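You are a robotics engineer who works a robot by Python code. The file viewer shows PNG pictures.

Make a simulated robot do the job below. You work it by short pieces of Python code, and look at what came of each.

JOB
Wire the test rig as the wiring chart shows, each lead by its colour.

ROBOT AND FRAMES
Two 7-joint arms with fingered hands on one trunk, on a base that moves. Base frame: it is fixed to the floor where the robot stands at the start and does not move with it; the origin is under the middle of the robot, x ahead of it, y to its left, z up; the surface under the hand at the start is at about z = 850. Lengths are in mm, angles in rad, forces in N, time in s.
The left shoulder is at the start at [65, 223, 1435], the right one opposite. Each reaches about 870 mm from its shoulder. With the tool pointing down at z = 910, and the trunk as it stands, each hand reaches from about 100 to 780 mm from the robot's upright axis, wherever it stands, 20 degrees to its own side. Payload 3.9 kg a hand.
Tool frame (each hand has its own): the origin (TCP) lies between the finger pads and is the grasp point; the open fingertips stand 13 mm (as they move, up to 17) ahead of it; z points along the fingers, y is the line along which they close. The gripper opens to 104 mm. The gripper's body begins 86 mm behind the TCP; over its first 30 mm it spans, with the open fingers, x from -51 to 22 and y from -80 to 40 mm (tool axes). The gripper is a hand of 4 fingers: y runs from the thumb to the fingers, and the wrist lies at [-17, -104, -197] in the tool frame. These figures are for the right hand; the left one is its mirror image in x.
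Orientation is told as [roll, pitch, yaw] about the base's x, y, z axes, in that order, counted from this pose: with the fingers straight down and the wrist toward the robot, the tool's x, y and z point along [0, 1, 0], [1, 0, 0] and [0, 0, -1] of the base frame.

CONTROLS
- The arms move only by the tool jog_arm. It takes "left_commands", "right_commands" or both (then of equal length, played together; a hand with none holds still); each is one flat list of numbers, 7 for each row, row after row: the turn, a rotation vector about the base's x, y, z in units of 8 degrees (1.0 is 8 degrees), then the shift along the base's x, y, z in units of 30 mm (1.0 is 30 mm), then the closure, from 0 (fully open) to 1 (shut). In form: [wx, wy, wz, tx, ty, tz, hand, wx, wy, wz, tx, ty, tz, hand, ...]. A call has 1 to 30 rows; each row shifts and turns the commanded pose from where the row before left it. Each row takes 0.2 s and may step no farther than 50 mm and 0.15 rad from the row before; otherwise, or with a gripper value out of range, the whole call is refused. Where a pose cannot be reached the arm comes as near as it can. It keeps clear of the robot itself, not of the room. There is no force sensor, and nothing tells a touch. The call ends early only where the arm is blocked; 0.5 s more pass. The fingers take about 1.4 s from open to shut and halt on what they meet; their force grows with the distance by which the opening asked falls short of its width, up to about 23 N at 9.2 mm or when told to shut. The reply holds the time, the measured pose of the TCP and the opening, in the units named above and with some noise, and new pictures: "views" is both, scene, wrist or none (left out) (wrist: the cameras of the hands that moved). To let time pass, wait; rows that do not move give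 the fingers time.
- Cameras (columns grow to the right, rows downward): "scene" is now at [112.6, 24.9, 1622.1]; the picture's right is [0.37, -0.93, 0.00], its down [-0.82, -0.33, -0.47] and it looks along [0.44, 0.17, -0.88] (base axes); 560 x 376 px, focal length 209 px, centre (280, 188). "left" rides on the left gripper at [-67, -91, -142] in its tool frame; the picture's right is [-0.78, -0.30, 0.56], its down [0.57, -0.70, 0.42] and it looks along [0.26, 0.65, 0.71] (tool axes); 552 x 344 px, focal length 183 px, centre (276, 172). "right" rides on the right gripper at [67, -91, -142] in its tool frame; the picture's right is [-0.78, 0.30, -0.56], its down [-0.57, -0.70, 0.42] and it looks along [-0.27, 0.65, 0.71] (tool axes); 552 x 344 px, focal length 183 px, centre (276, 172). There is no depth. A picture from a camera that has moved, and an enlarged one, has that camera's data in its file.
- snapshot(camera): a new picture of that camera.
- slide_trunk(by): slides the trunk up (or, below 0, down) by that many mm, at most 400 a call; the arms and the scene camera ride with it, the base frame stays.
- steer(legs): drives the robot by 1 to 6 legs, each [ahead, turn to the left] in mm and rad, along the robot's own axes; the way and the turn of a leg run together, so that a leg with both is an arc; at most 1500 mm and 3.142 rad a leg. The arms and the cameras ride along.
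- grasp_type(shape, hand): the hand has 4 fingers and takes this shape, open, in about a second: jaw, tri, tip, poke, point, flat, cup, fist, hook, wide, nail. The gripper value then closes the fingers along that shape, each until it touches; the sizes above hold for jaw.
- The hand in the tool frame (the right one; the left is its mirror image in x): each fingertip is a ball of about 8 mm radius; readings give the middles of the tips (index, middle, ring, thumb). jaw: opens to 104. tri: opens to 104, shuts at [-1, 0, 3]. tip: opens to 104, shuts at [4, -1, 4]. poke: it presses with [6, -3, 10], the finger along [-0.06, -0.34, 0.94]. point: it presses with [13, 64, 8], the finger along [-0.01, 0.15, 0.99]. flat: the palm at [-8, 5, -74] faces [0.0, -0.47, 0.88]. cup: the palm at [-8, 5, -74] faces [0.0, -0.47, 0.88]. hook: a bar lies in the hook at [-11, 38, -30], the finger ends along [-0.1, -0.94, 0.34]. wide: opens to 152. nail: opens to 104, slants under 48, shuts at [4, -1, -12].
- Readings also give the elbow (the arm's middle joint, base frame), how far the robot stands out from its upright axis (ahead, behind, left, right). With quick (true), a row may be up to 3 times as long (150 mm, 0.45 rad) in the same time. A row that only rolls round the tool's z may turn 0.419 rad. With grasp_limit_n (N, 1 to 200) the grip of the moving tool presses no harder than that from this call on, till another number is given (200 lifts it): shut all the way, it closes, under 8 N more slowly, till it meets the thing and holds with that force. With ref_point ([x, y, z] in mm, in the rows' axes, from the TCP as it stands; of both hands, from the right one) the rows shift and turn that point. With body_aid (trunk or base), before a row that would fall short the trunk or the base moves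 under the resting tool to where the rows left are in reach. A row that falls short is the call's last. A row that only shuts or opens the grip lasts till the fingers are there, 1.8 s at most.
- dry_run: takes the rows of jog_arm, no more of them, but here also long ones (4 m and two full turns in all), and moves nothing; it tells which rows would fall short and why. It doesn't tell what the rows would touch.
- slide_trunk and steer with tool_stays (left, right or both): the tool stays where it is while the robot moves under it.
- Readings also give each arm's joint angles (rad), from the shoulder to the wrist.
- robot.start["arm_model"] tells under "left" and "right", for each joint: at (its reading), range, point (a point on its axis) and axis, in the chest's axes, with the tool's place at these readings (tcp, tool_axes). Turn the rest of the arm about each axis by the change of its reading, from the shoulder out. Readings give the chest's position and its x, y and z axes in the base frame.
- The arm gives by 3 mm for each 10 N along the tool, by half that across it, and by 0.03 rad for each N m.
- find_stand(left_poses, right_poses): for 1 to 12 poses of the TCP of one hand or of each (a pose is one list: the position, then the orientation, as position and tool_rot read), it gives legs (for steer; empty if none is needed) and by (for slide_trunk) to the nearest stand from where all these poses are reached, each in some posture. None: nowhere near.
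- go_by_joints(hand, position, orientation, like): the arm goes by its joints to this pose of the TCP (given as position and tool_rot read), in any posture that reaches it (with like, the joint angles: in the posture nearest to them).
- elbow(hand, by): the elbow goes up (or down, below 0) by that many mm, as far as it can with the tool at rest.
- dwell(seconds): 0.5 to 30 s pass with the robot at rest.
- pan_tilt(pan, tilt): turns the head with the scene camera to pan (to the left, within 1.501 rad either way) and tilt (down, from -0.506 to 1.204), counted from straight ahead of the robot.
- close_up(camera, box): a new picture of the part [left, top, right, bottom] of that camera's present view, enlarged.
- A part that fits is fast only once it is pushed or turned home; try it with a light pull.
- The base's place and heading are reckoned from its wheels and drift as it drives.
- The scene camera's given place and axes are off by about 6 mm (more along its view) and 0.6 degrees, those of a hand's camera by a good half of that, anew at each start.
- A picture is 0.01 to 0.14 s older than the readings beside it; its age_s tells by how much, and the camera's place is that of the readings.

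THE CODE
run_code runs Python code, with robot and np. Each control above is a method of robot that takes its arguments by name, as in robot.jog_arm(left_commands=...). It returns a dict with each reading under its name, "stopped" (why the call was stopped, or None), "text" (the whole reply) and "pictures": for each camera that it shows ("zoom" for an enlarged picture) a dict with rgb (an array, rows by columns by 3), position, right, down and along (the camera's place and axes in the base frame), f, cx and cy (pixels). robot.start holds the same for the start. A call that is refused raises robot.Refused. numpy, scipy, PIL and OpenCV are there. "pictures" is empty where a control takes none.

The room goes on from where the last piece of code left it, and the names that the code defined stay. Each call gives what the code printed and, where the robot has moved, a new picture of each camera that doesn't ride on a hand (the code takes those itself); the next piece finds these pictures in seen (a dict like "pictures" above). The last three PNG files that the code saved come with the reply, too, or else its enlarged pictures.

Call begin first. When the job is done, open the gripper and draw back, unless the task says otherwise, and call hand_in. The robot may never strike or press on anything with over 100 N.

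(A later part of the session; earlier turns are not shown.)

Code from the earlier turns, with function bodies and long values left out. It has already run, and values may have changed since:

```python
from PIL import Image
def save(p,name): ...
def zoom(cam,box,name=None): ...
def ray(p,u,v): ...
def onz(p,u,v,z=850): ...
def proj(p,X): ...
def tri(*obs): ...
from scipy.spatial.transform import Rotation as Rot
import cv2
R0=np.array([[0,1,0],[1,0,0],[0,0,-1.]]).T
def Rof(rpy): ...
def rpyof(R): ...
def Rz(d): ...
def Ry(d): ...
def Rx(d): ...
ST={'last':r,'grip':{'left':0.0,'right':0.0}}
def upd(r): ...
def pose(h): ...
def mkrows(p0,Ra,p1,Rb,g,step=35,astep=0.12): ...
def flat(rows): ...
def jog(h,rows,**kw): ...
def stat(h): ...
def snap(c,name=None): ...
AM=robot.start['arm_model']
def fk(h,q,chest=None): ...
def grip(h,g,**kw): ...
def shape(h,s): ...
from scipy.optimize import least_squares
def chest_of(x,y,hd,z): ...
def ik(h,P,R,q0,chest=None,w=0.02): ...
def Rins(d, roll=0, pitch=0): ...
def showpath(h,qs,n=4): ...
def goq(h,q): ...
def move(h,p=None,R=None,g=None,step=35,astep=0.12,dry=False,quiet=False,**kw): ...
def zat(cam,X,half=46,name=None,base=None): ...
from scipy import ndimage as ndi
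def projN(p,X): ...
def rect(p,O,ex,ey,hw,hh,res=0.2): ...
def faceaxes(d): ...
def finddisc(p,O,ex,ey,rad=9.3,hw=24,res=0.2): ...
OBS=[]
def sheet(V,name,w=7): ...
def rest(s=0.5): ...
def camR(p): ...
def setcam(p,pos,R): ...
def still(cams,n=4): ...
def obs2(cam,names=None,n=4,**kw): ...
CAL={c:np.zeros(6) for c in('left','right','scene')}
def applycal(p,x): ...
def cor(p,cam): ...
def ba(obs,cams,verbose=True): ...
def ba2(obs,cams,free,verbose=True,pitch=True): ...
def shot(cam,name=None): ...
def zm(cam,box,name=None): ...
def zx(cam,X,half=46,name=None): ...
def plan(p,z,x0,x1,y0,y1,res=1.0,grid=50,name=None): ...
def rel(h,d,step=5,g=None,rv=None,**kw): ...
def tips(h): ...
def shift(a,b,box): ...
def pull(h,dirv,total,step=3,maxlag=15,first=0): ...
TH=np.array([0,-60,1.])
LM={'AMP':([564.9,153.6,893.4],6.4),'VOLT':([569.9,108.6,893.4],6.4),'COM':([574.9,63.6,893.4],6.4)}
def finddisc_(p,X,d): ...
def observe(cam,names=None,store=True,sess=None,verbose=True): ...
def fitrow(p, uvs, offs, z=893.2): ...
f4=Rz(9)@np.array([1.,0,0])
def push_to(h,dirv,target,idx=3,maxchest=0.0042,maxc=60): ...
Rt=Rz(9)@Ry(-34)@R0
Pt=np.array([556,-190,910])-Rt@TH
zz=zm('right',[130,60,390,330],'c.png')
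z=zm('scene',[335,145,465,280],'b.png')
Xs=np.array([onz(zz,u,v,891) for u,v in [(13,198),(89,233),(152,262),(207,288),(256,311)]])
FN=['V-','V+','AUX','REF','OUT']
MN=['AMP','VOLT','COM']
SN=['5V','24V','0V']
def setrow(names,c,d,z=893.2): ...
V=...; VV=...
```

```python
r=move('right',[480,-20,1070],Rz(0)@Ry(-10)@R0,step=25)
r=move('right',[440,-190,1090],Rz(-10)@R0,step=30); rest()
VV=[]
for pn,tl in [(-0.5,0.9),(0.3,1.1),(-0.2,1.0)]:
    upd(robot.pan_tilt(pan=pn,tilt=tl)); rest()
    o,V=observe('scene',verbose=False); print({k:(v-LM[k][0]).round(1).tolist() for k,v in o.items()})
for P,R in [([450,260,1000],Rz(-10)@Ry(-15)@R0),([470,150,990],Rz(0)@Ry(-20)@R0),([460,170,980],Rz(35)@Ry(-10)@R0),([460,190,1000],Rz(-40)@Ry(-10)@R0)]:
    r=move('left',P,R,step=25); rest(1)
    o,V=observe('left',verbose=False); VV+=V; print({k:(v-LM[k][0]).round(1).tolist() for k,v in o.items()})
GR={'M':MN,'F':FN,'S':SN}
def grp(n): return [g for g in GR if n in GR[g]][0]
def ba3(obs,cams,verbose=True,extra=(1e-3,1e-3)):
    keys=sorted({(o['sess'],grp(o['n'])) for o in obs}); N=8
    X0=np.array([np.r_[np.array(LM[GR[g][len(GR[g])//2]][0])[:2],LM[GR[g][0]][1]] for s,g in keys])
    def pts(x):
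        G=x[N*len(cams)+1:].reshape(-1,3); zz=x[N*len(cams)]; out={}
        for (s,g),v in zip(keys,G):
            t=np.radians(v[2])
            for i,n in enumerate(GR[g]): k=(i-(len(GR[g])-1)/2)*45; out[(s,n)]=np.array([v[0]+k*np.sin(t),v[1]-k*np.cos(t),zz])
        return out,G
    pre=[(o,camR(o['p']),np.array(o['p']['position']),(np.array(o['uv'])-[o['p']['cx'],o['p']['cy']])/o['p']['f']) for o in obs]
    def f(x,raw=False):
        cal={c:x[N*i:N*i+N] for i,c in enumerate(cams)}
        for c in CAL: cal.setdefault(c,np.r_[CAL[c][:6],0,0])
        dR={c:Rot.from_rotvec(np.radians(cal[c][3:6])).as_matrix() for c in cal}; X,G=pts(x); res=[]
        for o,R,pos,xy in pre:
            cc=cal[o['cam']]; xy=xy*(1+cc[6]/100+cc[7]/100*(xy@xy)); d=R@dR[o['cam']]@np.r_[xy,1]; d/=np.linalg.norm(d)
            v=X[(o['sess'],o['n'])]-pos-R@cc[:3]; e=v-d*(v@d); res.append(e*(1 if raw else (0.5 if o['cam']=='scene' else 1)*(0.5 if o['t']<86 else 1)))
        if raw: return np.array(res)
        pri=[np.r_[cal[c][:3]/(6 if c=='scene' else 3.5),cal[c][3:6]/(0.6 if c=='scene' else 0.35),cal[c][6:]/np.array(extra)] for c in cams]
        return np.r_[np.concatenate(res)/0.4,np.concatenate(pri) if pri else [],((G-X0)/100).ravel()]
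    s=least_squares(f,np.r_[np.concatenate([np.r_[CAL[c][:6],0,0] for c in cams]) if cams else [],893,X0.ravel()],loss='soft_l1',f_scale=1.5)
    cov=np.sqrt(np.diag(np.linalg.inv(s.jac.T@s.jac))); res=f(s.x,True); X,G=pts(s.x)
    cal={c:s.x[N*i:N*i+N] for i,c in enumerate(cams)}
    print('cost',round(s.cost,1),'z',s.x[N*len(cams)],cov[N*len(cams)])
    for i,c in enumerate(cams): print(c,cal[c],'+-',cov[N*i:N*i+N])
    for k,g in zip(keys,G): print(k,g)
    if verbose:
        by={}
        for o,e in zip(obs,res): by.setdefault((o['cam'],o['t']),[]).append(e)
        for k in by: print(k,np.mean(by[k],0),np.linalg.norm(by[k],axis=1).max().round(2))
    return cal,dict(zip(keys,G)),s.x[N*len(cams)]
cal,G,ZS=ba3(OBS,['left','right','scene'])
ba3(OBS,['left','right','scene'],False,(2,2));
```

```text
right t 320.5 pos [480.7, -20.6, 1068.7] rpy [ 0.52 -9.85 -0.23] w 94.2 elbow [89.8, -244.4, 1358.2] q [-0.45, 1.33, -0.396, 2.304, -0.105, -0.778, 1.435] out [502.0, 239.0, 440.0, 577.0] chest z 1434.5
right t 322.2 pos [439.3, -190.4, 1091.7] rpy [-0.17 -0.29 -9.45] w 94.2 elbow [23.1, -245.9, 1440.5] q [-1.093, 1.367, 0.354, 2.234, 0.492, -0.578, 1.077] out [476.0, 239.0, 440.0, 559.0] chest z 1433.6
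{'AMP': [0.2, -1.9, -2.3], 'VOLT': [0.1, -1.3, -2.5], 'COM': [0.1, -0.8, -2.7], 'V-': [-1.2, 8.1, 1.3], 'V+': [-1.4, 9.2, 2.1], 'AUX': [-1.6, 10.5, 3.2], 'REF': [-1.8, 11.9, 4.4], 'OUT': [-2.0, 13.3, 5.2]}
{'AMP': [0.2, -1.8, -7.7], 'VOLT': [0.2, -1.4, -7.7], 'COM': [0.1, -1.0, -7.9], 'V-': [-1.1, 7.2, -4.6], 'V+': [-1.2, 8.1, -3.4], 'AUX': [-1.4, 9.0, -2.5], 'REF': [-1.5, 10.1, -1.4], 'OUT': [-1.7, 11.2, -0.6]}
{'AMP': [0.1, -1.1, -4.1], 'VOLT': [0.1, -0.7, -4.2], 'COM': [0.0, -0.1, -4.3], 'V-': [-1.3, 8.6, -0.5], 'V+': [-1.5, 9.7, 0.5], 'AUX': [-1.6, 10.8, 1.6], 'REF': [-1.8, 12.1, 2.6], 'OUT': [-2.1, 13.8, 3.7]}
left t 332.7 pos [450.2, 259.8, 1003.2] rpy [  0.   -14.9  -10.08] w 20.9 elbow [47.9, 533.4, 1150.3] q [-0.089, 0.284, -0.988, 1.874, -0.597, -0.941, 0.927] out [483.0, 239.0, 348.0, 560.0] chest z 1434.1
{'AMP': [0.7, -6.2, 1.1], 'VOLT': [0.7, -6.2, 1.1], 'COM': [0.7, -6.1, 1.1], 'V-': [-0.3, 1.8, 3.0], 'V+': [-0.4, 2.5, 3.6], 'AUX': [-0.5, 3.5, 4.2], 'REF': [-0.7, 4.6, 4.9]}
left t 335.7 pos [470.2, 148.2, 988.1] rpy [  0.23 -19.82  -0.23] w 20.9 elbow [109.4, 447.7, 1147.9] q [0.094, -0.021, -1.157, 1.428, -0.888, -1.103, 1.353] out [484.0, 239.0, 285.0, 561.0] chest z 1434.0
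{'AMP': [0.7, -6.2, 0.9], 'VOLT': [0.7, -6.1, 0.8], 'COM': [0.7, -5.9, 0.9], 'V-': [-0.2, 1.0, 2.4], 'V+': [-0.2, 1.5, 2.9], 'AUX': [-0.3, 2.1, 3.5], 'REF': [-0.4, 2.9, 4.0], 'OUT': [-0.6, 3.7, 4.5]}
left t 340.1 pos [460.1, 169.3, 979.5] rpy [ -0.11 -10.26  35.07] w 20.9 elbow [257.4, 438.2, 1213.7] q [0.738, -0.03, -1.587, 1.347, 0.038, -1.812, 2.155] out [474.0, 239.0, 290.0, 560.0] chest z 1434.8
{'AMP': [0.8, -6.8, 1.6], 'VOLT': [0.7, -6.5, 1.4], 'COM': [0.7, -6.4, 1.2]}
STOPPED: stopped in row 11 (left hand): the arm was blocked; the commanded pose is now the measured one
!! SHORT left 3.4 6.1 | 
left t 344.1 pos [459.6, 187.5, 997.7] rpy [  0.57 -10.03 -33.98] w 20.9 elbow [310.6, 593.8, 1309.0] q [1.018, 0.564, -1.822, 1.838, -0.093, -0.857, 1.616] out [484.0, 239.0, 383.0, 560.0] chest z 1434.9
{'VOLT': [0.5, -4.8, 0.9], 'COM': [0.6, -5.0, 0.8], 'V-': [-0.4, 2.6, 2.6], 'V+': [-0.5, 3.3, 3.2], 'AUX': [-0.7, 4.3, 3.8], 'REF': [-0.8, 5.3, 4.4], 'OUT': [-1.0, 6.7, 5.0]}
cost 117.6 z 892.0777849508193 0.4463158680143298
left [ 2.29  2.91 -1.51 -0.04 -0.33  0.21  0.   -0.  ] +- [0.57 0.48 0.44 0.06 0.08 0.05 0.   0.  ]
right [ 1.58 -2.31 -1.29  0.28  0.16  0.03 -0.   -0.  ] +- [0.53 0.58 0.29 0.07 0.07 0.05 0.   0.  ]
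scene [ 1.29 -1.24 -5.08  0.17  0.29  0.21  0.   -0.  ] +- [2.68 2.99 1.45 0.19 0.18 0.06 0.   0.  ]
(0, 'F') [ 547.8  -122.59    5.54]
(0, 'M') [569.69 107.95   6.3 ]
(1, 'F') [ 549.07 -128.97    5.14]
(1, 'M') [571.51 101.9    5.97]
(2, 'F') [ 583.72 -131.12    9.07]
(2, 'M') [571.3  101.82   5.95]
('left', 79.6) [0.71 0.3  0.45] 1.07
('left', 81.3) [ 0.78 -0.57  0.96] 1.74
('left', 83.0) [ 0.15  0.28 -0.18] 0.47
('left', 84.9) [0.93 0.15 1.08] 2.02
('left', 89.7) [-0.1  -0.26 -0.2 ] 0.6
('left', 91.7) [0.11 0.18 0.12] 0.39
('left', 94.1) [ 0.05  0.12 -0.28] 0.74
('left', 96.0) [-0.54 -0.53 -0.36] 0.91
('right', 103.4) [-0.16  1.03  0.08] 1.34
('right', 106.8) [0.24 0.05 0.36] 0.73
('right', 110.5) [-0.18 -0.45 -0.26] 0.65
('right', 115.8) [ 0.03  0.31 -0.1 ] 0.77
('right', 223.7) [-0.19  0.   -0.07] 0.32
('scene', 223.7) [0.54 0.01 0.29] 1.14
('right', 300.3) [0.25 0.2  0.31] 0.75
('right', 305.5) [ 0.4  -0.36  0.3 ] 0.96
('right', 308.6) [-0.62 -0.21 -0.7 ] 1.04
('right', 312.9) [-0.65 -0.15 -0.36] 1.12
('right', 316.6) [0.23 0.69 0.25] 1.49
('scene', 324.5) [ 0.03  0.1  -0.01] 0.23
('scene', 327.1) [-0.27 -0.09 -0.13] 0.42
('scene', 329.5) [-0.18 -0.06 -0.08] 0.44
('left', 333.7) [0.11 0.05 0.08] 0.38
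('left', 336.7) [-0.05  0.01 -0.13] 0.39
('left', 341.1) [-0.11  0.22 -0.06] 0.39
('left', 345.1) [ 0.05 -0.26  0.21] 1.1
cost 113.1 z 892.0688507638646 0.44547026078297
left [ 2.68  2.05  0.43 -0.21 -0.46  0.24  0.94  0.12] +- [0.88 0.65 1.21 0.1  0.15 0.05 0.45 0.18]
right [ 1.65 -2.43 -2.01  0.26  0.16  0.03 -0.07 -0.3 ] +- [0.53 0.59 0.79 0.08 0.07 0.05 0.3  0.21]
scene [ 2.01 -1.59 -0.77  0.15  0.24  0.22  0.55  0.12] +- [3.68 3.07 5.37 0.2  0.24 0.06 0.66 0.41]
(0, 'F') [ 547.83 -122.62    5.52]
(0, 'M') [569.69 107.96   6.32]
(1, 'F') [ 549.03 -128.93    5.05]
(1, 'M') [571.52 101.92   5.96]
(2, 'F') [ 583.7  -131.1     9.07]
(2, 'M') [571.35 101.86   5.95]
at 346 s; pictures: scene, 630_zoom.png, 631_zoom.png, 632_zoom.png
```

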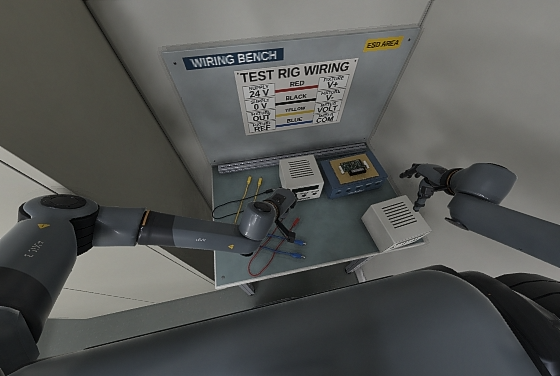

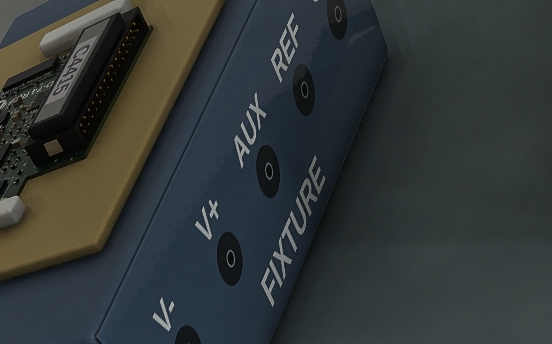

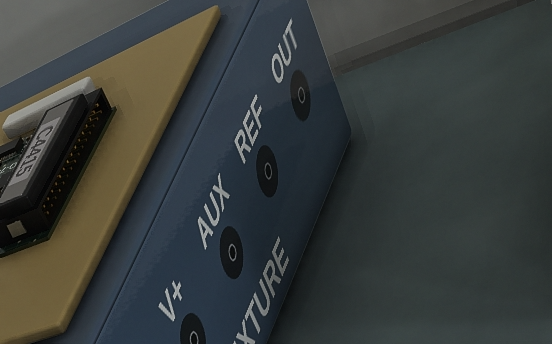

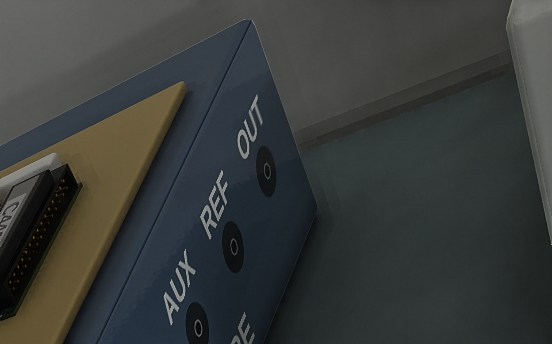

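```python
for c in cal: CAL[c]=cal[c][:6]
r=upd(robot.elbow(hand='left',by=-160)); stat('left')
r=upd(robot.elbow(hand='right',by=-230)); stat('right')
r=upd(robot.steer(legs=[[-50,0]])); print(r['robot x, y, heading'])
stat('left')
upd(robot.pan_tilt(pan=0.7,tilt=0.8)); rest()
pq=shot('scene','a.png')
upd(robot.pan_tilt(pan=-0.15,tilt=1.0)); rest()
```

```text
left t 349.5 pos [459.4, 187.1, 997.2] rpy [  0.4  -10.08 -33.86] w 20.9 elbow [111.9, 521.8, 1150.3] q [0.115, 0.23, -1.031, 1.806, -0.148, -0.911, 0.494] out [484.0, 239.0, 328.0, 560.0] chest z 1434.6
right t 351.4 pos [439.7, -189.7, 1092.7] rpy [-0.23 -0.29 -9.45] w 94.2 elbow [-0.1, -117.0, 1210.3] q [-0.538, 0.489, 0.382, 2.278, 0.536, -1.204, 0.197] out [483.0, 239.0, 327.0, 543.0] chest z 1434.6
[-30.7, 242.2, 0.108]
left t 352.9 pos [407.5, 181.4, 998.7] rpy [  0.52 -10.26 -33.86] w 20.9 elbow [58.2, 516.1, 1149.2] q [0.11, 0.227, -1.028, 1.806, -0.152, -0.911, 0.489] out [482.0, 235.0, 327.0, 543.0] chest z 1434.2
at 357 s; pictures: scene, a.png
```

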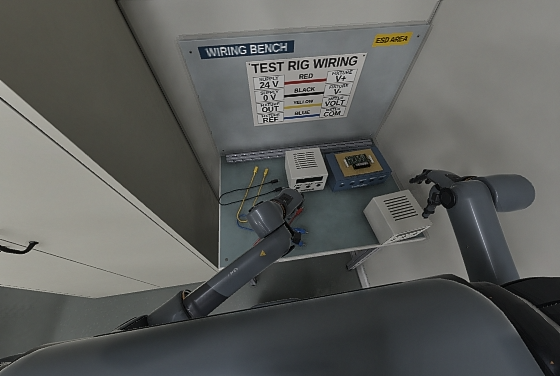

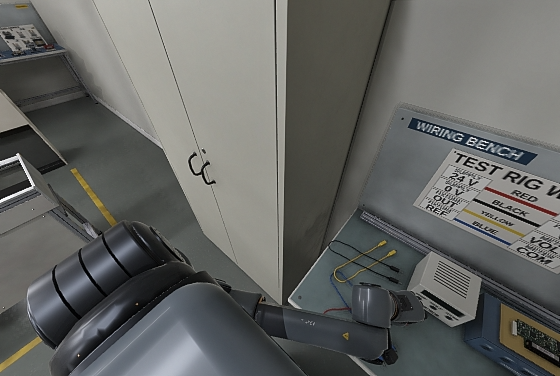

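```python
print(onz(pq,281,305,0))
r=move('left',[430,400,1020],Rz(-15)@Ry(5)@R0,step=25); rest()
p=shot('left','a.png')
zA=zx('left',[440,400,852],46,'b.png')
r=move('left',[520,440,1000],Rz(-20)@Ry(10)@R0,step=25); rest()
p=shot('left')
zB=zm('left',[270,90,500,344],'c.png')
```

```text
[391.08 620.3    0.  ]
left t 361.9 pos [429.3, 401.1, 1020.3] rpy [  0.06   5.16 -15.01] w 20.9 elbow [43.5, 595.9, 1175.1] q [0.061, 0.496, -0.649, 2.049, 0.201, -1.255, 0.443] out [538.0, 235.0, 420.0, 543.0] chest z 1433.2
left t 364.2 pos [519.6, 441.2, 998.8] rpy [ -0.17   9.63 -20.  ] w 20.9 elbow [125.4, 598.0, 1194.0] q [0.346, 0.482, -0.59, 1.667, 0.494, -1.201, 0.225] out [633.0, 235.0, 413.0, 543.0] chest z 1433.5
at 365 s; pictures: scene, a.png, b.png, c.png
```

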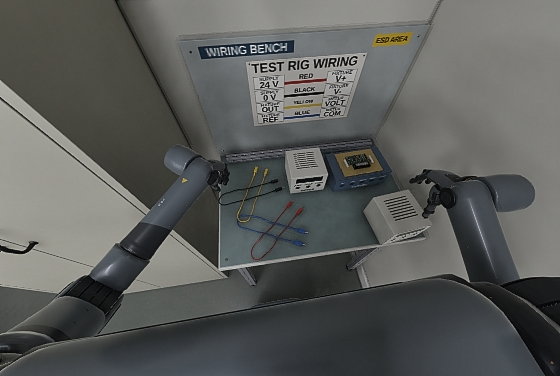

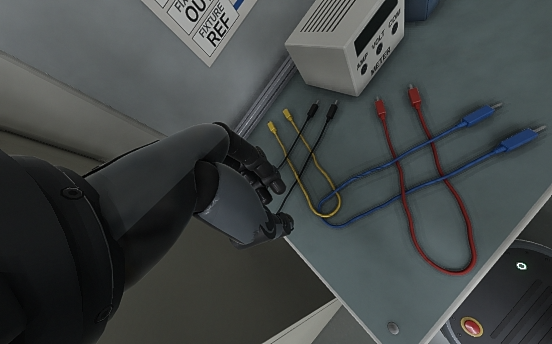

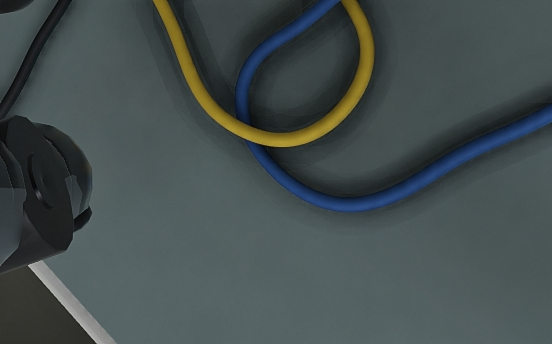

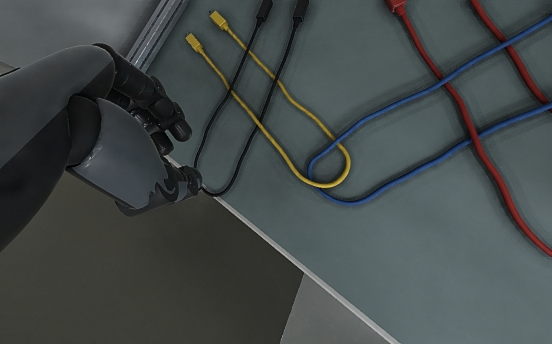

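```python
r=move('left',[440,300,1000],Rz(-15)@R0,step=25)
r=move('left',[400,200,930],Rz(-15)@R0,step=20); rest(1)
P1=zx('left',[383,155,856],46,'a.png')
r=move('left',[420,230,915],Rz(-60)@Ry(-10)@R0,step=20); rest(1)
P2=zx('left',[383,155,856],46,'b.png')
print(P1['position'],P2['position'])
```

```text
left t 368.6 pos [439.0, 298.1, 1002.9] rpy [  0.06   0.06 -14.78] w 20.9 elbow [61.2, 540.2, 1157.1] q [0.117, 0.305, -0.841, 1.885, -0.061, -1.176, 0.602] out [534.0, 235.0, 357.0, 543.0] chest z 1434.9
left t 370.6 pos [401.0, 201.9, 927.8] rpy [  0.06   0.29 -15.24] w 20.9 elbow [76.7, 506.2, 1148.5] q [0.173, 0.187, -1.11, 1.59, -0.262, -1.056, 0.909] out [485.0, 235.0, 317.0, 542.0] chest z 1433.9
left t 373.7 pos [420.6, 228.4, 915.3] rpy [  0.17 -10.08 -60.22] w 20.9 elbow [167.6, 612.9, 1226.5] q [0.565, 0.592, -1.389, 1.628, 0.475, -0.377, 0.283] out [497.0, 235.0, 410.0, 543.0] chest z 1435.2
[ 291.79  162.29 1069.29] [ 301.77  298.88 1036.94]
at 375 s; pictures: scene, a.png, b.png
```

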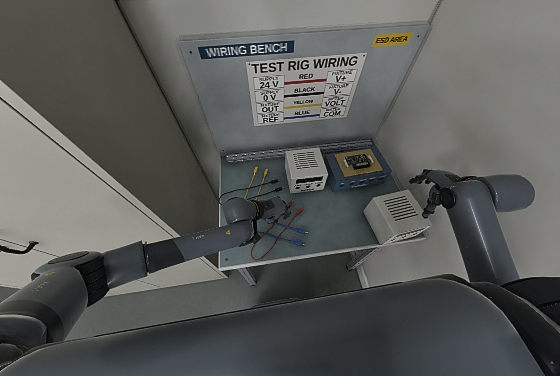

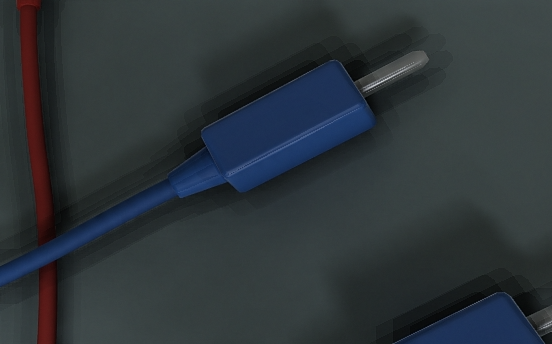

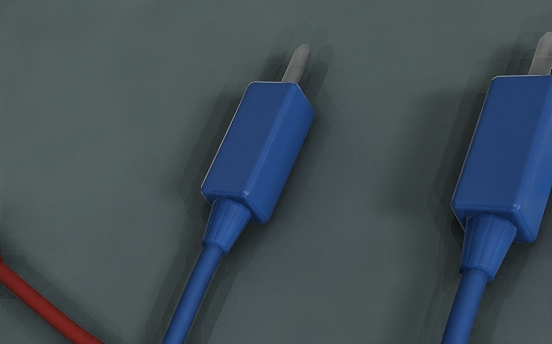

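```python
D={}
for n,a,b in [('tip',(426,56),(305,46)),('boot',(173,186),(213,246)),('RL',(202,131),(203,191)),('RR',(228,174),(248,203)),('FL',(335,60),(250,84)),('FR',(364,102),(296,85)),('bRR',(241,191),(265,223)),('bFR',(374,122),(315,113))]:
    D[n],e=tri((P1,*a),(P2,*b)); print(n,D[n],e)
for a,b in [('tip','boot'),('RL','RR'),('FL','FR'),('RL','FL'),('RR','FR'),('RR','bRR')]: print(a,b,np.linalg.norm(D[a]-D[b]))
# plug frame: origin body centre, x toward pin, z up
PL=dict(L=30,W=13,H=13,pin=16,boot=10)
def plugpts():
    L,W,H=PL['L']/2,PL['W']/2,PL['H']/2
    C=np.array([[sx*L,sy*W,sz*H] for sx in(-1,1) for sy in(-1,1) for sz in(-1,1)])
    E=[(i,j) for i in range(8) for j in range(i) if bin(i^j).count('1')==1]
    return C,E
def drawplug(p,c,R,im=None,col=(0,255,0),s=1):
    if im is None: im=cv2.resize(np.asarray(p['rgb']).copy(),None,fx=s,fy=s,interpolation=cv2.INTER_CUBIC)
    C,E=plugpts(); P=lambda X:tuple(int(round(v*16)) for v in (projN(p,c+R@np.array(X,float))*s-0.5))
    for i,j in E: cv2.line(im,P(C[i]),P(C[j]),col,1,cv2.LINE_AA,4)
    L=PL['L']/2
    cv2.line(im,P([L,0,0]),P([L+PL['pin'],0,0]),(255,0,0),1,cv2.LINE_AA,4); cv2.line(im,P([-L,0,0]),P([-L-PL['boot'],0,0]),(255,255,0),1,cv2.LINE_AA,4)
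    return im
ax=D['tip']-D['boot']; ax/=np.linalg.norm(ax); c=D['tip']-ax*31; dd=np.degrees(np.arctan2(ax[1],ax[0])); print(c,dd,ax)
Image.fromarray(np.vstack([drawplug(p,c,Rz(dd),s=2) for p in(P1,P2)])).save('a.png')
```

```text
tip [378.36 119.7  854.31] [0.0, 0.0]
boot [396.29 170.91 855.92] [0.3, 0.3]
RL [398.06 158.57 859.4 ] [0.4, 0.4]
RR [389.27 161.56 856.06] [0.5, 0.5]
FL [388.73 131.12 858.94] [0.0, 0.0]
FR [378.76 134.25 858.34] [0.4, 0.4]
bRR [388.31 162.36 848.91] [0.3, 0.3]
bFR [378.46 134.94 848.68] [0.5, 0.5]
tip boot 54.2788243856368
RL RR 9.868778515712611
FL FR 10.473808199013268
RL FL 28.999548195435146
RR FR 29.35153606413808
RR bRR 7.258102032143526
[388.6  148.95 855.23] -109.29225532256588 [-0.33 -0.94 -0.03]
at 375 s; pictures: a.png
```

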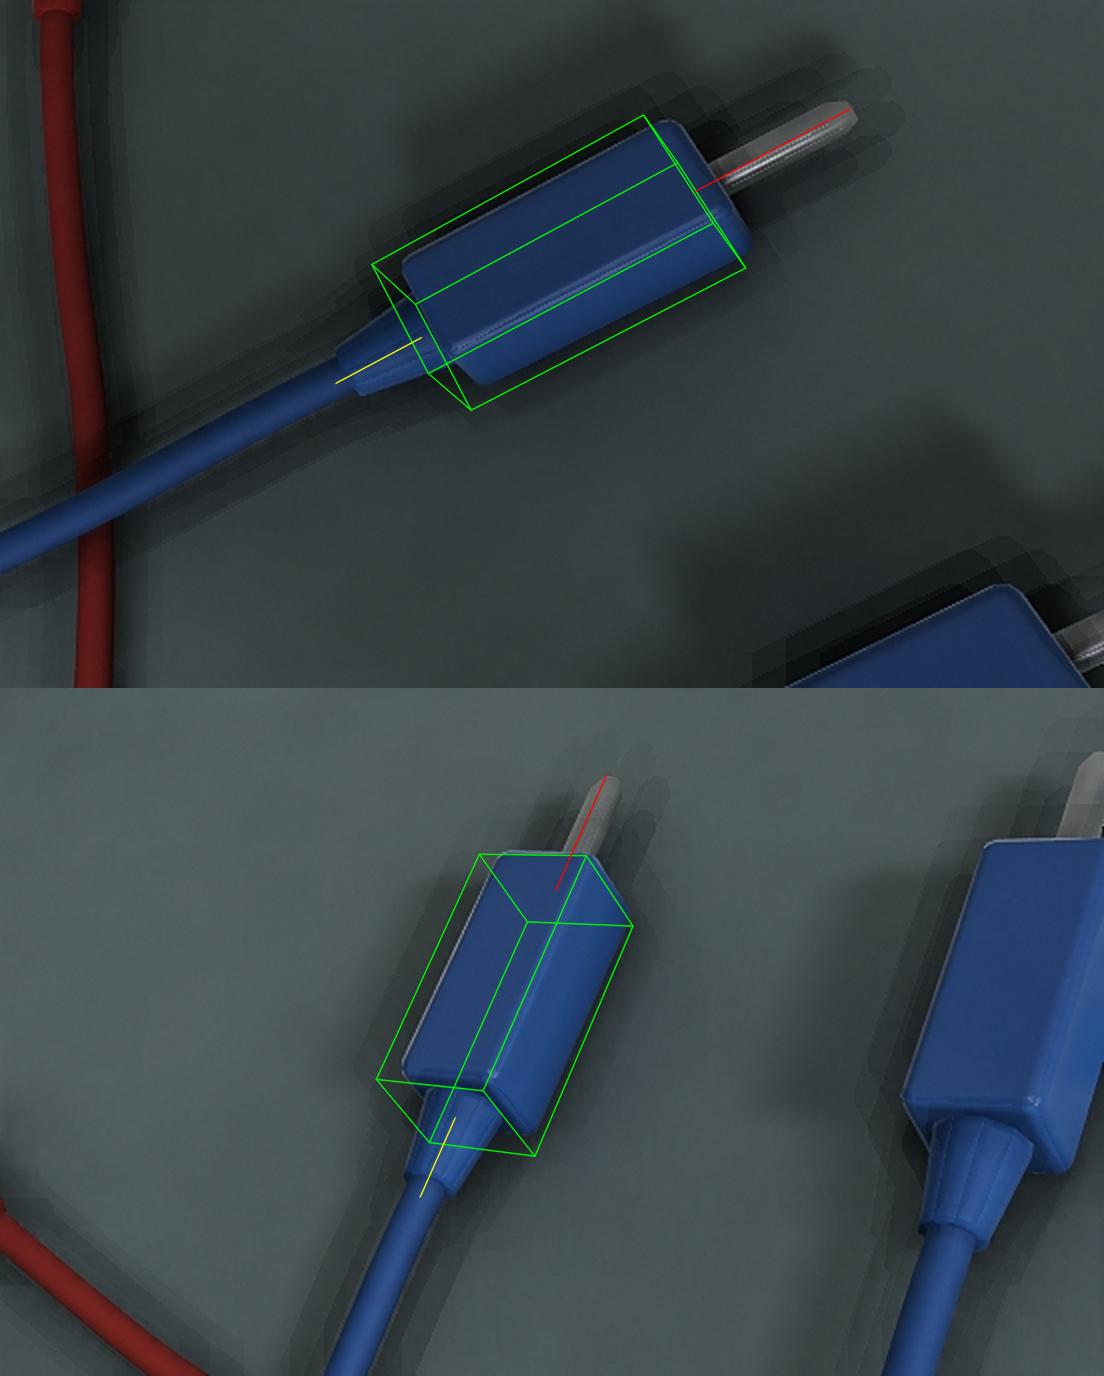

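```python
from scipy.spatial import ConvexHull
PL.update(L=30,W=12,H=12,pin=14,boot=10)
def _sph(n=60):
    i=np.arange(n)+0.5; ph=np.arccos(1-2*i/n); th=np.pi*(1+5**.5)*i
    return np.c_[np.cos(th)*np.sin(ph),np.sin(th)*np.sin(ph),np.cos(ph)]
_t=np.linspace(0,2*np.pi,24,endpoint=False)
_ring=lambda x,r:np.c_[np.full(24,x),r*np.cos(_t),r*np.sin(_t)]
PARTS={'body':np.vstack([np.array([sx*13.6,sy*4.6,sz*4.6])+1.4*_sph() for sx in(-1,1) for sy in(-1,1) for sz in(-1,1)]),
       'pin':np.vstack([_ring(15,2.0),_ring(27,2.0),_ring(29,1.1)]),
       'boot':np.vstack([_ring(-15,4.6),_ring(-25,2.9)])}
def cmap(rgb,col):
    a=cv2.GaussianBlur(np.asarray(rgb).astype(np.float32),(0,0),0.8); R,G_,B=a[...,0],a[...,1],a[...,2]; S=a.sum(2)+30
    if col=='blue': return (B-R)/S*3
    if col=='red': return (R-G_)/S*2.5
    if col=='yellow': return (R-B)/S*2.5
    if col=='black': return -np.log(S)*1.2
    if col=='pin': return np.log(S)*1.2
def contour(p,c,R,parts):
    H={}
    for k in PARTS:
        uv=projN(p,c+PARTS[k]@R.T); h=ConvexHull(uv); H[k]=(uv,h)
    out=[]
    for k in parts:
        uv,h=H[k]; v=h.vertices; M=PARTS[k][v]; U=uv[v]; U2=np.roll(U,-1,0); M2=np.roll(M,-1,0)
        L=np.linalg.norm(U2-U,axis=1); cs=np.r_[0,np.cumsum(L)]; n=60 if k=='body' else 30
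        for s in np.linspace(0,cs[-1],n,endpoint=False):
            i=min(np.searchsorted(cs,s,'right')-1,len(L)-1); t=(s-cs[i])/max(L[i],1e-9); u=U[i]+(U2[i]-U[i])*t; d=(U2[i]-U[i])/max(L[i],1e-9); nn=np.array([d[1],-d[0]])
            if any((H[j][1].equations[:,:2]@u+H[j][1].equations[:,2]).max()<1.5 for j in H if j!=k): continue
            m=M[i]+(M2[i]-M[i])*t
            if k=='boot' and m[0]<-24.5: continue
            out.append((k,m,u,nn))
    return out
def fitplug(views,c,R,col,sig=(50,50,0.01,0.01,0.01,60),parts=('body','boot'),rng=(5,3,2,1.2,0.8),mask=None,thr=0.025):
    c0,R0_=np.array(c,float),R.copy(); x=np.zeros(6); sig=np.array(sig,float)
    maps=[{'b':cmap(p['rgb'],col),'p':cmap(p['rgb'],'pin')} for p in views]
    P=lambda x:(c0+R0_@x[:3],R0_@Rot.from_rotvec(np.radians(x[3:])).as_matrix())
    for rg in rng:
        cc,RR=P(x); data=[]
        for p,mp in zip(views,maps):
            sc=p['f']/((cc-p['position'])@p['along']); s=np.arange(-rg*sc,rg*sc,0.25); M=[];U=[];N=[]
            for k,m,u,nn in contour(p,cc,RR,parts):
                if mask and not mask(k,m): continue
                q=u+s[:,None]*nn-0.5; Hh,Ww=mp['b'].shape
                if q[:,0].min()<1 or q[:,1].min()<1 or q[:,0].max()>Ww-2 or q[:,1].max()>Hh-2: continue
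                pr=ndi.map_coordinates(mp['p' if k=='pin' else 'b'],[q[:,1],q[:,0]],order=1); d=-ndi.gaussian_filter1d(pr,3,order=1,mode='nearest')*4
                if k=='pin': d=np.abs(d)
                j=np.argmax(d*(1-0.3*(s/s.max())**2))
                if d[j]<thr: continue
                M.append(m);U.append(u+s[j]*nn);N.append(nn)
            if M: data.append((p,np.array(M),np.array(U),np.array(N),sc))
        def f(x,raw=False):
            cc,RR=P(x); r=np.concatenate([((projN(p,cc+M@RR.T)-U)*N).sum(1)/sc for p,M,U,N,sc in data])
            return r if raw else np.r_[r/max(0.25,rg/5),x/sig]
        x=least_squares(f,x,loss='cauchy').x
    r=f(x,True); cc,RR=P(x)
    return cc,RR,(len(r),int((np.abs(r)<0.35).sum()))
def drawsil(p,c,R,s=1):
    im=cv2.resize(np.asarray(p['rgb']).copy(),None,fx=s,fy=s,interpolation=cv2.INTER_CUBIC)
    for k,m,u,nn in contour(p,c,R,PARTS): cv2.circle(im,tuple(int(round(v*16)) for v in u*s-0.5),12,(0,255,0) if k!='pin' else (255,60,255),-1,cv2.LINE_AA,4)
    return im
def yawof(R): return np.degrees(np.arctan2(R[1,0],R[0,0]))
c,R,q=fitplug([P1,P2],c,Rz(dd),'blue',sig=(50,50,50,10,10,60),parts=('body','boot','pin')); print(c,Rot.from_matrix(R).as_euler('xyz',degrees=True),q)
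Image.fromarray(np.hstack([drawsil(p,c,R) for p in(P1,P2)])).save('a.png')
for p in (P1,P2):
    c_,R_,q=fitplug([p],[c[0]+2,c[1]-2,c[2]],Rz(dd+5),'blue'); print(c_,yawof(R_),q)
```

```text
[388.54 146.27 853.05] [   0.79    0.47 -109.39] (171, 153)
[388.75 146.71 853.05] -109.77942981692652 (64, 63)
[388.36 146.09 853.05] -109.84016782425353 (61, 60)
at 375 s; pictures: a.png
```

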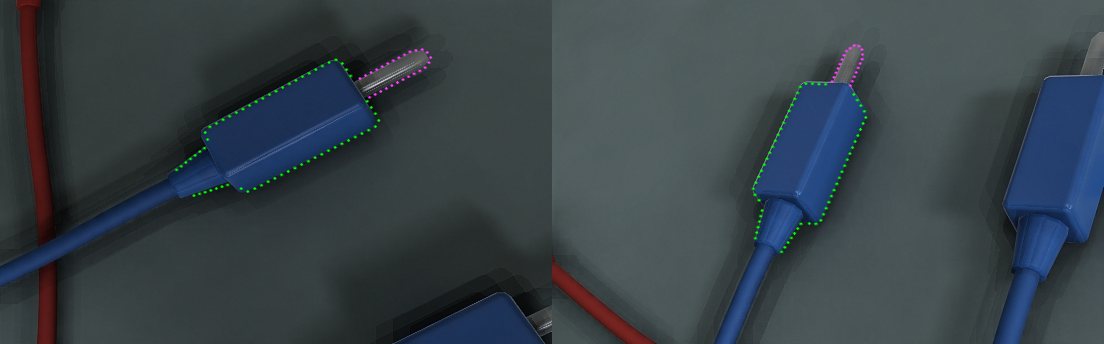

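```python
ZP=853.0
r=move('left',[400,330,1030],Rz(-40)@R0,step=30)
r=move('left',[330,480,1060],Rz(-20)@R0,step=30); rest()
ps=shot('scene'); 
zs=zm('scene',[205,150,345,280])
plan(zs,ZP,260,760,20,540,0.6,name='a.png');
SESS=3
o,V=observe('scene',verbose=False); print({k:(v-LM[k][0]).round(1).tolist() for k,v in o.items()})
```

```text
left t 378.3 pos [398.3, 329.9, 1031.1] rpy [ -0.17  -0.11 -39.82] w 20.9 elbow [124.0, 693.3, 1270.6] q [0.463, 0.925, -1.161, 2.168, 0.408, -0.881, 0.618] out [494.0, 235.0, 496.0, 543.0] chest z 1435.0
left t 380.1 pos [330.7, 482.3, 1058.2] rpy [  0.06  -0.06 -19.94] w 20.9 elbow [3.3, 756.3, 1378.0] q [-0.01, 1.454, -0.848, 2.443, 0.202, -0.707, 0.993] out [447.0, 235.0, 577.0, 543.0] chest z 1433.2
{'AMP': [0.8, -7.1, 0.1], 'VOLT': [0.8, -6.8, -0.4], 'COM': [0.7, -6.5, -0.8], 'V-': [-0.2, 1.2, 1.4], 'V+': [-0.2, 1.6, 2.0], 'AUX': [-0.3, 2.1, 2.6], 'REF': [-0.4, 2.7, 3.1], 'OUT': [-0.5, 3.2, 3.6]}
at 382 s; pictures: scene, a.png
```

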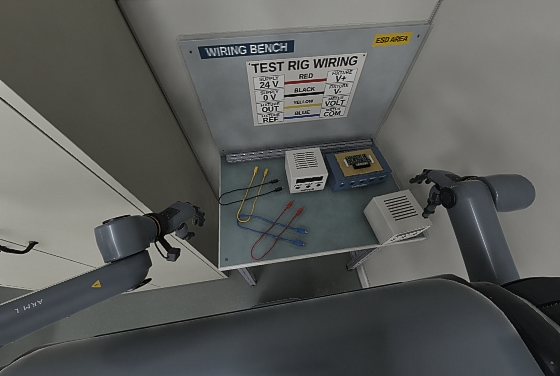

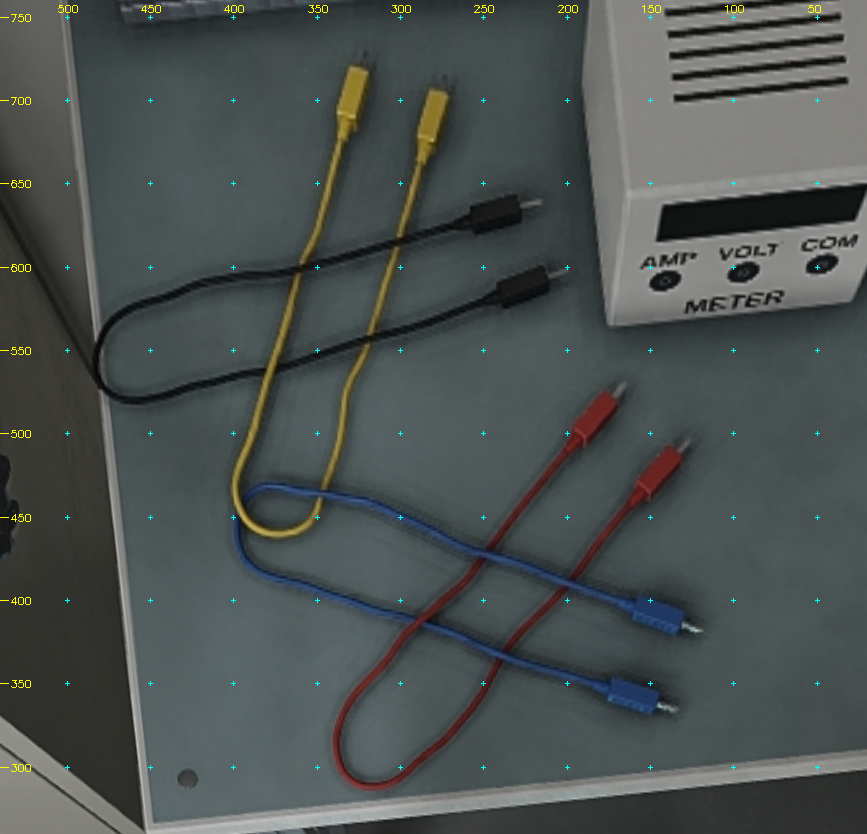

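```python
setrow(MN,np.array([571.35,101.85]),5.95,892.1); setrow(FN,np.array([583.7,-131.1]),9.07,892.1)
sc_=np.array([408.5,-207])-75*np.array([np.cos(np.radians(11.9)),np.sin(np.radians(11.9))]); setrow(SN,sc_,11.9,892.1)
def Rh(h,d,roll=0,pitch=0):
    # index side toward heading d; roll>0 brings wrist over the plug; pitch>0 leans the hand back
    if h=='left': return Rz(d)@Rx(-roll)@Ry(-pitch)@Rz(90)@R0
    return Rz(d)@Rx(roll)@Ry(-pitch)@Rz(-90)@R0
def iks(h,P,R,chest=None,show=False):
    rg=np.array(AM[h]['range']); sols=[]
    if chest is None: chest=(np.array(ST['last']['chest position']),np.array(ST['last']['chest axes']).T)
    for q2,q3 in [(0.0,0.0),(0.3,-0.5),(0.6,-0.8),(0.3,-1.2),(0.8,-1.4),(0.4,0.3)]:
        for q7 in (0.3,2.0):
            q,e,ea,pts=ik(h,np.array(P,float),R,np.array([0.3,q2,q3,1.6,0,-1.3,q7]),chest)
            if e<1 and ea<0.3 and q[5]<0:
                mg=np.minimum(q-rg[:,0],rg[:,1]-q).min(); el=chest[1].T@(pts[3]-chest[0]); sg=1 if h=='left' else -1
                cost=-min(mg,0.4)*3+max(0,0.5-abs(q[5]))*2+(el[2]+290)/400+max(0,230-sg*el[1])/100*(el[0]<200)+0.1*abs(q[4])
                sols.append((cost,q,mg,pts[3]))
    sols.sort(key=lambda s:s[0])
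    if show:
        print(h,np.round(P),'none' if not sols else (sols[0][1],'mg %.2f'%sols[0][2],'elbow',sols[0][3].round()))
    return sols[0][1] if sols else None
for zc in (1330,1230):
    ch=chest_of(-30.7,241,6.2,zc); print('chest',zc)
    for n,h,P,d,ro in [('r2','right',[477,143,859],-43,0),('r1','right',[510,183,859],-40,0),('stage','right',[440,130,859],-20,0),
                   ('VOLT','right',[550,100,896],6,0),('V+','right',[555,-90,896],9,0),('OUT','right',[575,-223,896],9,0),('0V','right',[310,-270,896],12,0),('24V','right',[300,-230,896],12,0),
                   ('k1','left',[633,242,859],-78,0),('k2','left',[589,227,859],-75,0),('y2','left',[692,280,859],-15,0),('b2','left',[343,160,859],-108,0),('stage','left',[440,130,859],-20,0),('stage','left',[440,180,859],-30,0)]:
        print(n,end=' '); iks(h,P,Rh(h,d,ro),ch,True)
```

```text
chest 1330
r2 right [477 143 859] (array([ 0.86,  0.46, -1.21,  1.29,  1.18, -1.93, -2.86]), 'mg 0.08', 'elbow', array([ 312.,  -16., 1170.]))
r1 right [510 183 859] (array([ 0.76, -0.31,  0.08,  0.63, -0.45, -1.96,  2.75]), 'mg 0.05', 'elbow', array([ 250.,  161., 1142.]))
stage right [440 130 859] (array([ 0.2 , -0.32, -0.19,  1.28, -0.75, -1.98,  2.26]), 'mg 0.03', 'elbow', array([ 131.,  134., 1068.]))
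VOLT right [550 100 896] (array([ 0.41, -0.18, -0.13,  1.18, -0.72, -1.77,  1.81]), 'mg 0.22', 'elbow', array([ 192.,  108., 1080.]))
V+ right [555 -90 896] (array([ 0.3 ,  0.04,  0.11,  1.35, -0.63, -1.58,  1.47]), 'mg 0.43', 'elbow', array([ 180.,   32., 1062.]))
OUT right [ 575 -223  896] (array([ 0.32,  0.42,  0.04,  1.2 , -0.25, -1.47,  1.48]), 'mg 0.53', 'elbow', array([ 200.,  -69., 1090.]))
0V right [ 310 -270  896] (array([-0.38,  0.01,  0.42,  2.01, -0.37, -1.33,  1.02]), 'mg 0.41', 'elbow', array([ -22.,    7., 1052.]))
24V right [ 300 -230  896] (array([-0.52,  0.07,  0.24,  2.09, -0.39, -1.38,  1.2 ]), 'mg 0.42', 'elbow', array([ -59.,   -6., 1066.]))
k1 left [633 242 859] (array([ 0.94,  0.01, -1.26,  0.76,  0.29, -0.96,  1.4 ]), 'mg 0.41', 'elbow', array([ 259.,  434., 1161.]))
k2 left [589 227 859] (array([ 0.79,  0.03, -1.17,  0.97,  0.1 , -1.14,  1.46]), 'mg 0.43', 'elbow', array([ 235.,  448., 1132.]))
y2 left [692 280 859] none
b2 left [343 160 859] (array([ 0.04,  0.12, -1.17,  1.72, -0.39, -1.16,  0.85]), 'mg 0.52', 'elbow', array([  37.,  481., 1040.]))
stage left [440 130 859] (array([ 1.1 , -0.37, -1.66,  0.74,  0.87, -1.7 ,  2.62]), 'mg 0.03', 'elbow', array([ 234.,  324., 1188.]))
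stage left [440 180 859] (array([ 0.61, -0.21, -1.21,  1.04, -0.02, -1.81,  2.2 ]), 'mg 0.19', 'elbow', array([ 182.,  384., 1104.]))
chest 1230
r2 right [477 143 859] (array([ 1.08,  0.67, -1.29,  1.58,  1.51, -1.98, -2.71]), 'mg 0.03', 'elbow', array([ 342.,  -50., 1144.]))
r1 right [510 183 859] (array([ 1.16,  0.49, -1.32,  1.33,  1.48, -1.98, -2.82]), 'mg 0.03', 'elbow', array([ 354.,    5., 1146.]))
stage right [440 130 859] none
VOLT right [550 100 896] (array([ 0.48, -0.21, -0.1 ,  1.38, -0.79, -1.97,  1.63]), 'mg 0.04', 'elbow', array([205., 118., 990.]))
V+ right [555 -90 896] (array([ 0.38,  0.02,  0.16,  1.54, -0.67, -1.78,  1.29]), 'mg 0.23', 'elbow', array([201.,  40., 972.]))
OUT right [ 575 -223  896] (array([ 0.43,  0.26,  0.31,  1.37, -0.48, -1.63,  1.18]), 'mg 0.37', 'elbow', array([225., -29., 992.]))
0V right [ 310 -270  896] (array([-0.27,  0.03,  0.51,  2.23, -0.35, -1.61,  0.84]), 'mg 0.29', 'elbow', array([ 10.,  -1., 945.]))
24V right [ 300 -230  896] (array([-0.4 ,  0.04,  0.35,  2.33, -0.37, -1.65,  0.98]), 'mg 0.19', 'elbow', array([-27.,  -1., 954.]))
k1 left [633 242 859] (array([ 0.86,  0.05, -0.93,  1.08,  0.13, -1.26,  1.18]), 'mg 0.45', 'elbow', array([ 254.,  452., 1052.]))
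k2 left [589 227 859] (array([ 0.75,  0.04, -0.94,  1.25,  0.02, -1.4 ,  1.26]), 'mg 0.44', 'elbow', array([ 232.,  454., 1028.]))
y2 left [692 280 859] none
b2 left [343 160 859] (array([ 0.23,  0.18, -1.22,  1.99, -0.23, -1.48,  0.89]), 'mg 0.53', 'elbow', array([ 92., 499., 950.]))
stage left [440 130 859] (array([ 1.18, -0.19, -1.45,  1.14,  0.84, -1.98,  2.66]), 'mg 0.03', 'elbow', array([ 271.,  365., 1111.]))
stage left [440 180 859] (array([ 1.11,  0.05, -1.48,  1.47,  0.73, -1.98,  2.56]), 'mg 0.03', 'elbow', array([ 285.,  435., 1099.]))
at 382 s; pictures: none, as the robot has not moved
```

```python
r=move('right',[440,-120,1130],Rz(0)@R0,step=30)
r=upd(robot.elbow(hand='left',by=-200))
r=upd(robot.slide_trunk(by=-100)); stat('left'); stat('right')
shape('right','tri'); grip('right',0.68)
r=move('right',[440,20,1010],Rz(30)@R0,step=30)
r=move('right',[455,125,950],Rh('right',-43+180),step=25); rest(1)
MT={}
def est_mount(h,n=12):
    Ps=[];Rs=[]
    for i in range(n):
        rest(); p,R=pose(h); c=snap(h); Ps.append(R.T@(c['position']-p)); Rs.append(R.T@camR(c))
    MT[h]=(np.mean(Ps,0),Rot.from_matrix(Rs).mean().as_matrix()); print(h,MT[h][0],np.std(Ps,0))
est_mount('right'); est_mount('left')
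def tpose(h,c=None):
    if c is None: c=snap(h)
    U,_,Vt=np.linalg.svd(camR(c)); R=(U@Vt)@MT[h][1].T; return np.array(c['position'])-R@MT[h][0],R
print(tpose('right')[0],pose('right')[0])
p=shot('right','a.png'); z=zx('right',[477,143,853],46)
c,R,q=fitplug([z],[477,143,ZP],Rz(-43),'red'); print(c,yawof(R),q)
Image.fromarray(drawsil(z,c,R)).save('b.png')
```

```text
right t 385.1 pos [439.7, -118.4, 1131.0] rpy [-0.34 -0.23 -0.17] w 94.2 elbow [4.9, -146.2, 1208.1] q [-0.354, 0.593, 0.243, 2.323, 0.545, -1.346, 0.258] out [505.0, 235.0, 577.0, 464.0] chest z 1434.1
left t 389.0 pos [331.9, 481.3, 957.9] rpy [  0.06  -0.06 -19.94] w 20.9 elbow [-100.2, 560.9, 1077.4] q [-0.438, 0.401, -0.288, 2.429, 0.305, -1.234, -0.065] out [505.0, 235.0, 388.0, 464.0] chest z 1334.0
right t 389.0 pos [440.6, -117.7, 1031.1] rpy [-0.23 -0.23 -0.17] w 94.2 elbow [7.2, -145.0, 1105.2] q [-0.353, 0.592, 0.244, 2.323, 0.545, -1.346, 0.258] out [505.0, 235.0, 388.0, 464.0] chest z 1334.0
tri w 94.2 [[11.6, 57.1, 3.1], [-11.0, 60.6, 3.9], [-30.1, -7.1, -49.1], [1.0, -59.9, 1.0]]
grip 0.68 w 30.9 [[8.7, 25.3, 4.7], [-10.0, 25.2, 4.1], [-30.2, -6.8, -53.6], [-0.1, -24.9, 2.4]]
right t 393.9 pos [440.2, 20.2, 1008.8] rpy [-0.06  0.4  30.08] w 31.0 elbow [39.1, -151.6, 1105.5] q [-0.255, 0.66, -0.049, 2.361, 0.66, -1.293, 0.031] out [508.0, 235.0, 388.0, 475.0] chest z 1334.0
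right t 395.3 pos [455.0, 125.4, 950.5] rpy [-0.06 -0.29 47.1 ] w 31.0 elbow [89.5, -126.7, 1092.0] q [-0.063, 0.609, -0.368, 2.175, 0.621, -1.176, -0.108] out [530.0, 235.0, 388.0, 456.0] chest z 1334.0
right [  65.9   -89.1  -142.14] [0.02 0.02 0.  ]
left [ -65.13  -91.81 -143.06] [0. 0. 0.]
[453.7  126.19 949.7 ] [453.7 126.2 949.7]
[476.66 147.97 853.  ] -41.92310630343254 (64, 63)
at 408 s; pictures: scene, a.png, b.png
```

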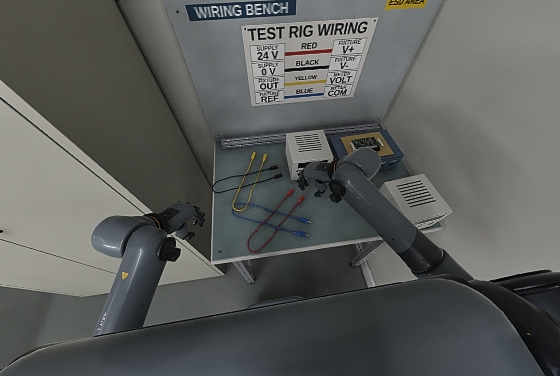

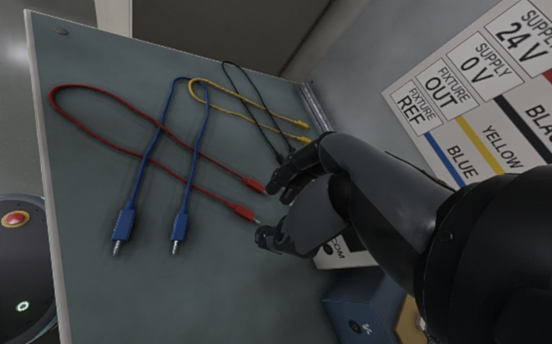

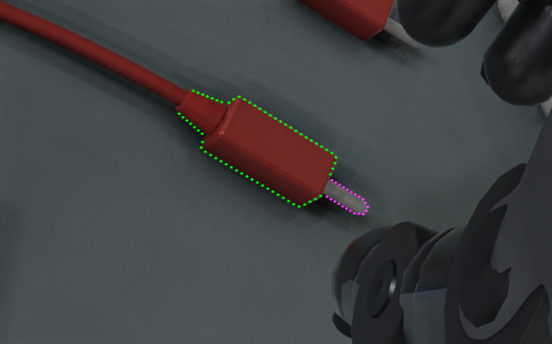

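```python
PAIR={'left':[],'right':[]}
rows=[[0,0,0],[3,0,0],[3,0,0],[-3,0,0],[-3,0,0],[0,3,0],[0,-3,0],[0,0,3],[0,0,-3],[0.5,0,0],[0.5,0,0],[-1,0,0],[0,0,10],[10,0,0],[-10,0,-10]]
cmd=np.zeros(3); c0_=None
for d in rows:
    cmd=cmd+d
    upd(robot.jog_arm(right_commands=[0,0,0]+list(np.array(d)/30)+[0.68],left_commands=[0,0,0]+list(np.array(d)/30)+[0.8])); rest()
    for h in PAIR:
        p,R=pose(h); c=snap(h); PAIR[h].append((R.T@(c['position']-p),R.T@camR(c)))
    if c0_ is None: c0_=c['position'].copy(); p0_=p.copy(); Rc0=camR(c); Rp0=R
    print(cmd,'cam',c['position']-c0_-cmd,'read',p-p0_-cmd,'camrot',np.degrees(Rot.from_matrix(camR(c)@Rc0.T).as_rotvec()),'readrot',np.degrees(Rot.from_matrix(R@Rp0.T).as_rotvec()))
for h in PAIR: print(h,np.mean([a for a,b in PAIR[h]],0),np.std([a for a,b in PAIR[h]],0))
```

```text
[0. 0. 0.] cam [0. 0. 0.] read [0. 0. 0.] camrot [0. 0. 0.] readrot [0. 0. 0.]
[3. 0. 0.] cam [-0.8 -1.1 -0.5] read [ 0.3 -0.6  1.2] camrot [-0.    0.05 -0.05] readrot [0. 0. 0.]
[6. 0. 0.] cam [ 0.6 -1.4 -0.6] read [ 1.8 -0.7 -0.1] camrot [-0.04  0.07 -0.06] readrot [0. 0. 0.]
[3. 0. 0.] cam [ 0.2 -0.3  0.3] read [ 1.5 -0.9  1.4] camrot [-0.12 -0.04  0.01] readrot [0. 0. 0.]
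[0. 0. 0.] cam [ 0.8 -0.9  0.6] read [ 2.9 -0.5 -0.1] camrot [-0.08  0.02 -0.08] readrot [0. 0. 0.]
[0. 3. 0.] cam [ 1.2 -2.2  0.5] read [ 2.8 -1.9  2.1] camrot [ 0.06 -0.03 -0.1 ] readrot [0. 0. 0.]
[0. 0. 0.] cam [ 0.5 -1.5  0.8] read [ 2.  -0.9  1.8] camrot [-0.08 -0.09 -0.05] readrot [0. 0. 0.]
[0. 0. 3.] cam [ 0.7 -1.   1.4] read [ 0.6 -1.3  0.2] camrot [-0.15  0.04 -0.04] readrot [0. 0. 0.]
[0. 0. 0.] cam [-0.2 -0.7  2. ] read [ 2.  -0.4  1.2] camrot [-0.13  0.04  0.  ] readrot [0. 0. 0.]
[0.5 0.  0. ] cam [ 1.3 -2.1  2.3] read [ 1.6 -0.8  1.4] camrot [-0.05 -0.02 -0.05] readrot [0. 0. 0.]
[1. 0. 0.] cam [ 0.7 -2.1  2.2] read [ 1.  -0.9  1.4] camrot [-0.06 -0.02 -0.05] readrot [0. 0. 0.]
[0. 0. 0.] cam [ 0.4 -0.9  0.1] read [ 2.1 -1.2  0.9] camrot [-0.06 -0.04 -0.1 ] readrot [0. 0. 0.]
[ 0.  0. 10.] cam [ 1.5 -2.1  0.7] read [ 2.6 -2.5  2. ] camrot [-0.09  0.07 -0.09] readrot [0. 0. 0.]
[10.  0. 10.] cam [ 0.2 -1.8  1.8] read [ 1.8 -0.7  1.8] camrot [ 0.07  0.05 -0.05] readrot [0. 0. 0.]
[0. 0. 0.] cam [ 2.1 -1.6 -0.1] read [ 3.4 -1.1  1.1] camrot [-0.12  0.04 -0.16] readrot [0. 0. 0.]
left [ -66.36  -91.11 -142.08] [0.74 0.72 0.7 ]
right [  66.49  -90.14 -141.82] [0.66 0.61 0.97]
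at 425 s; pictures: scene
```

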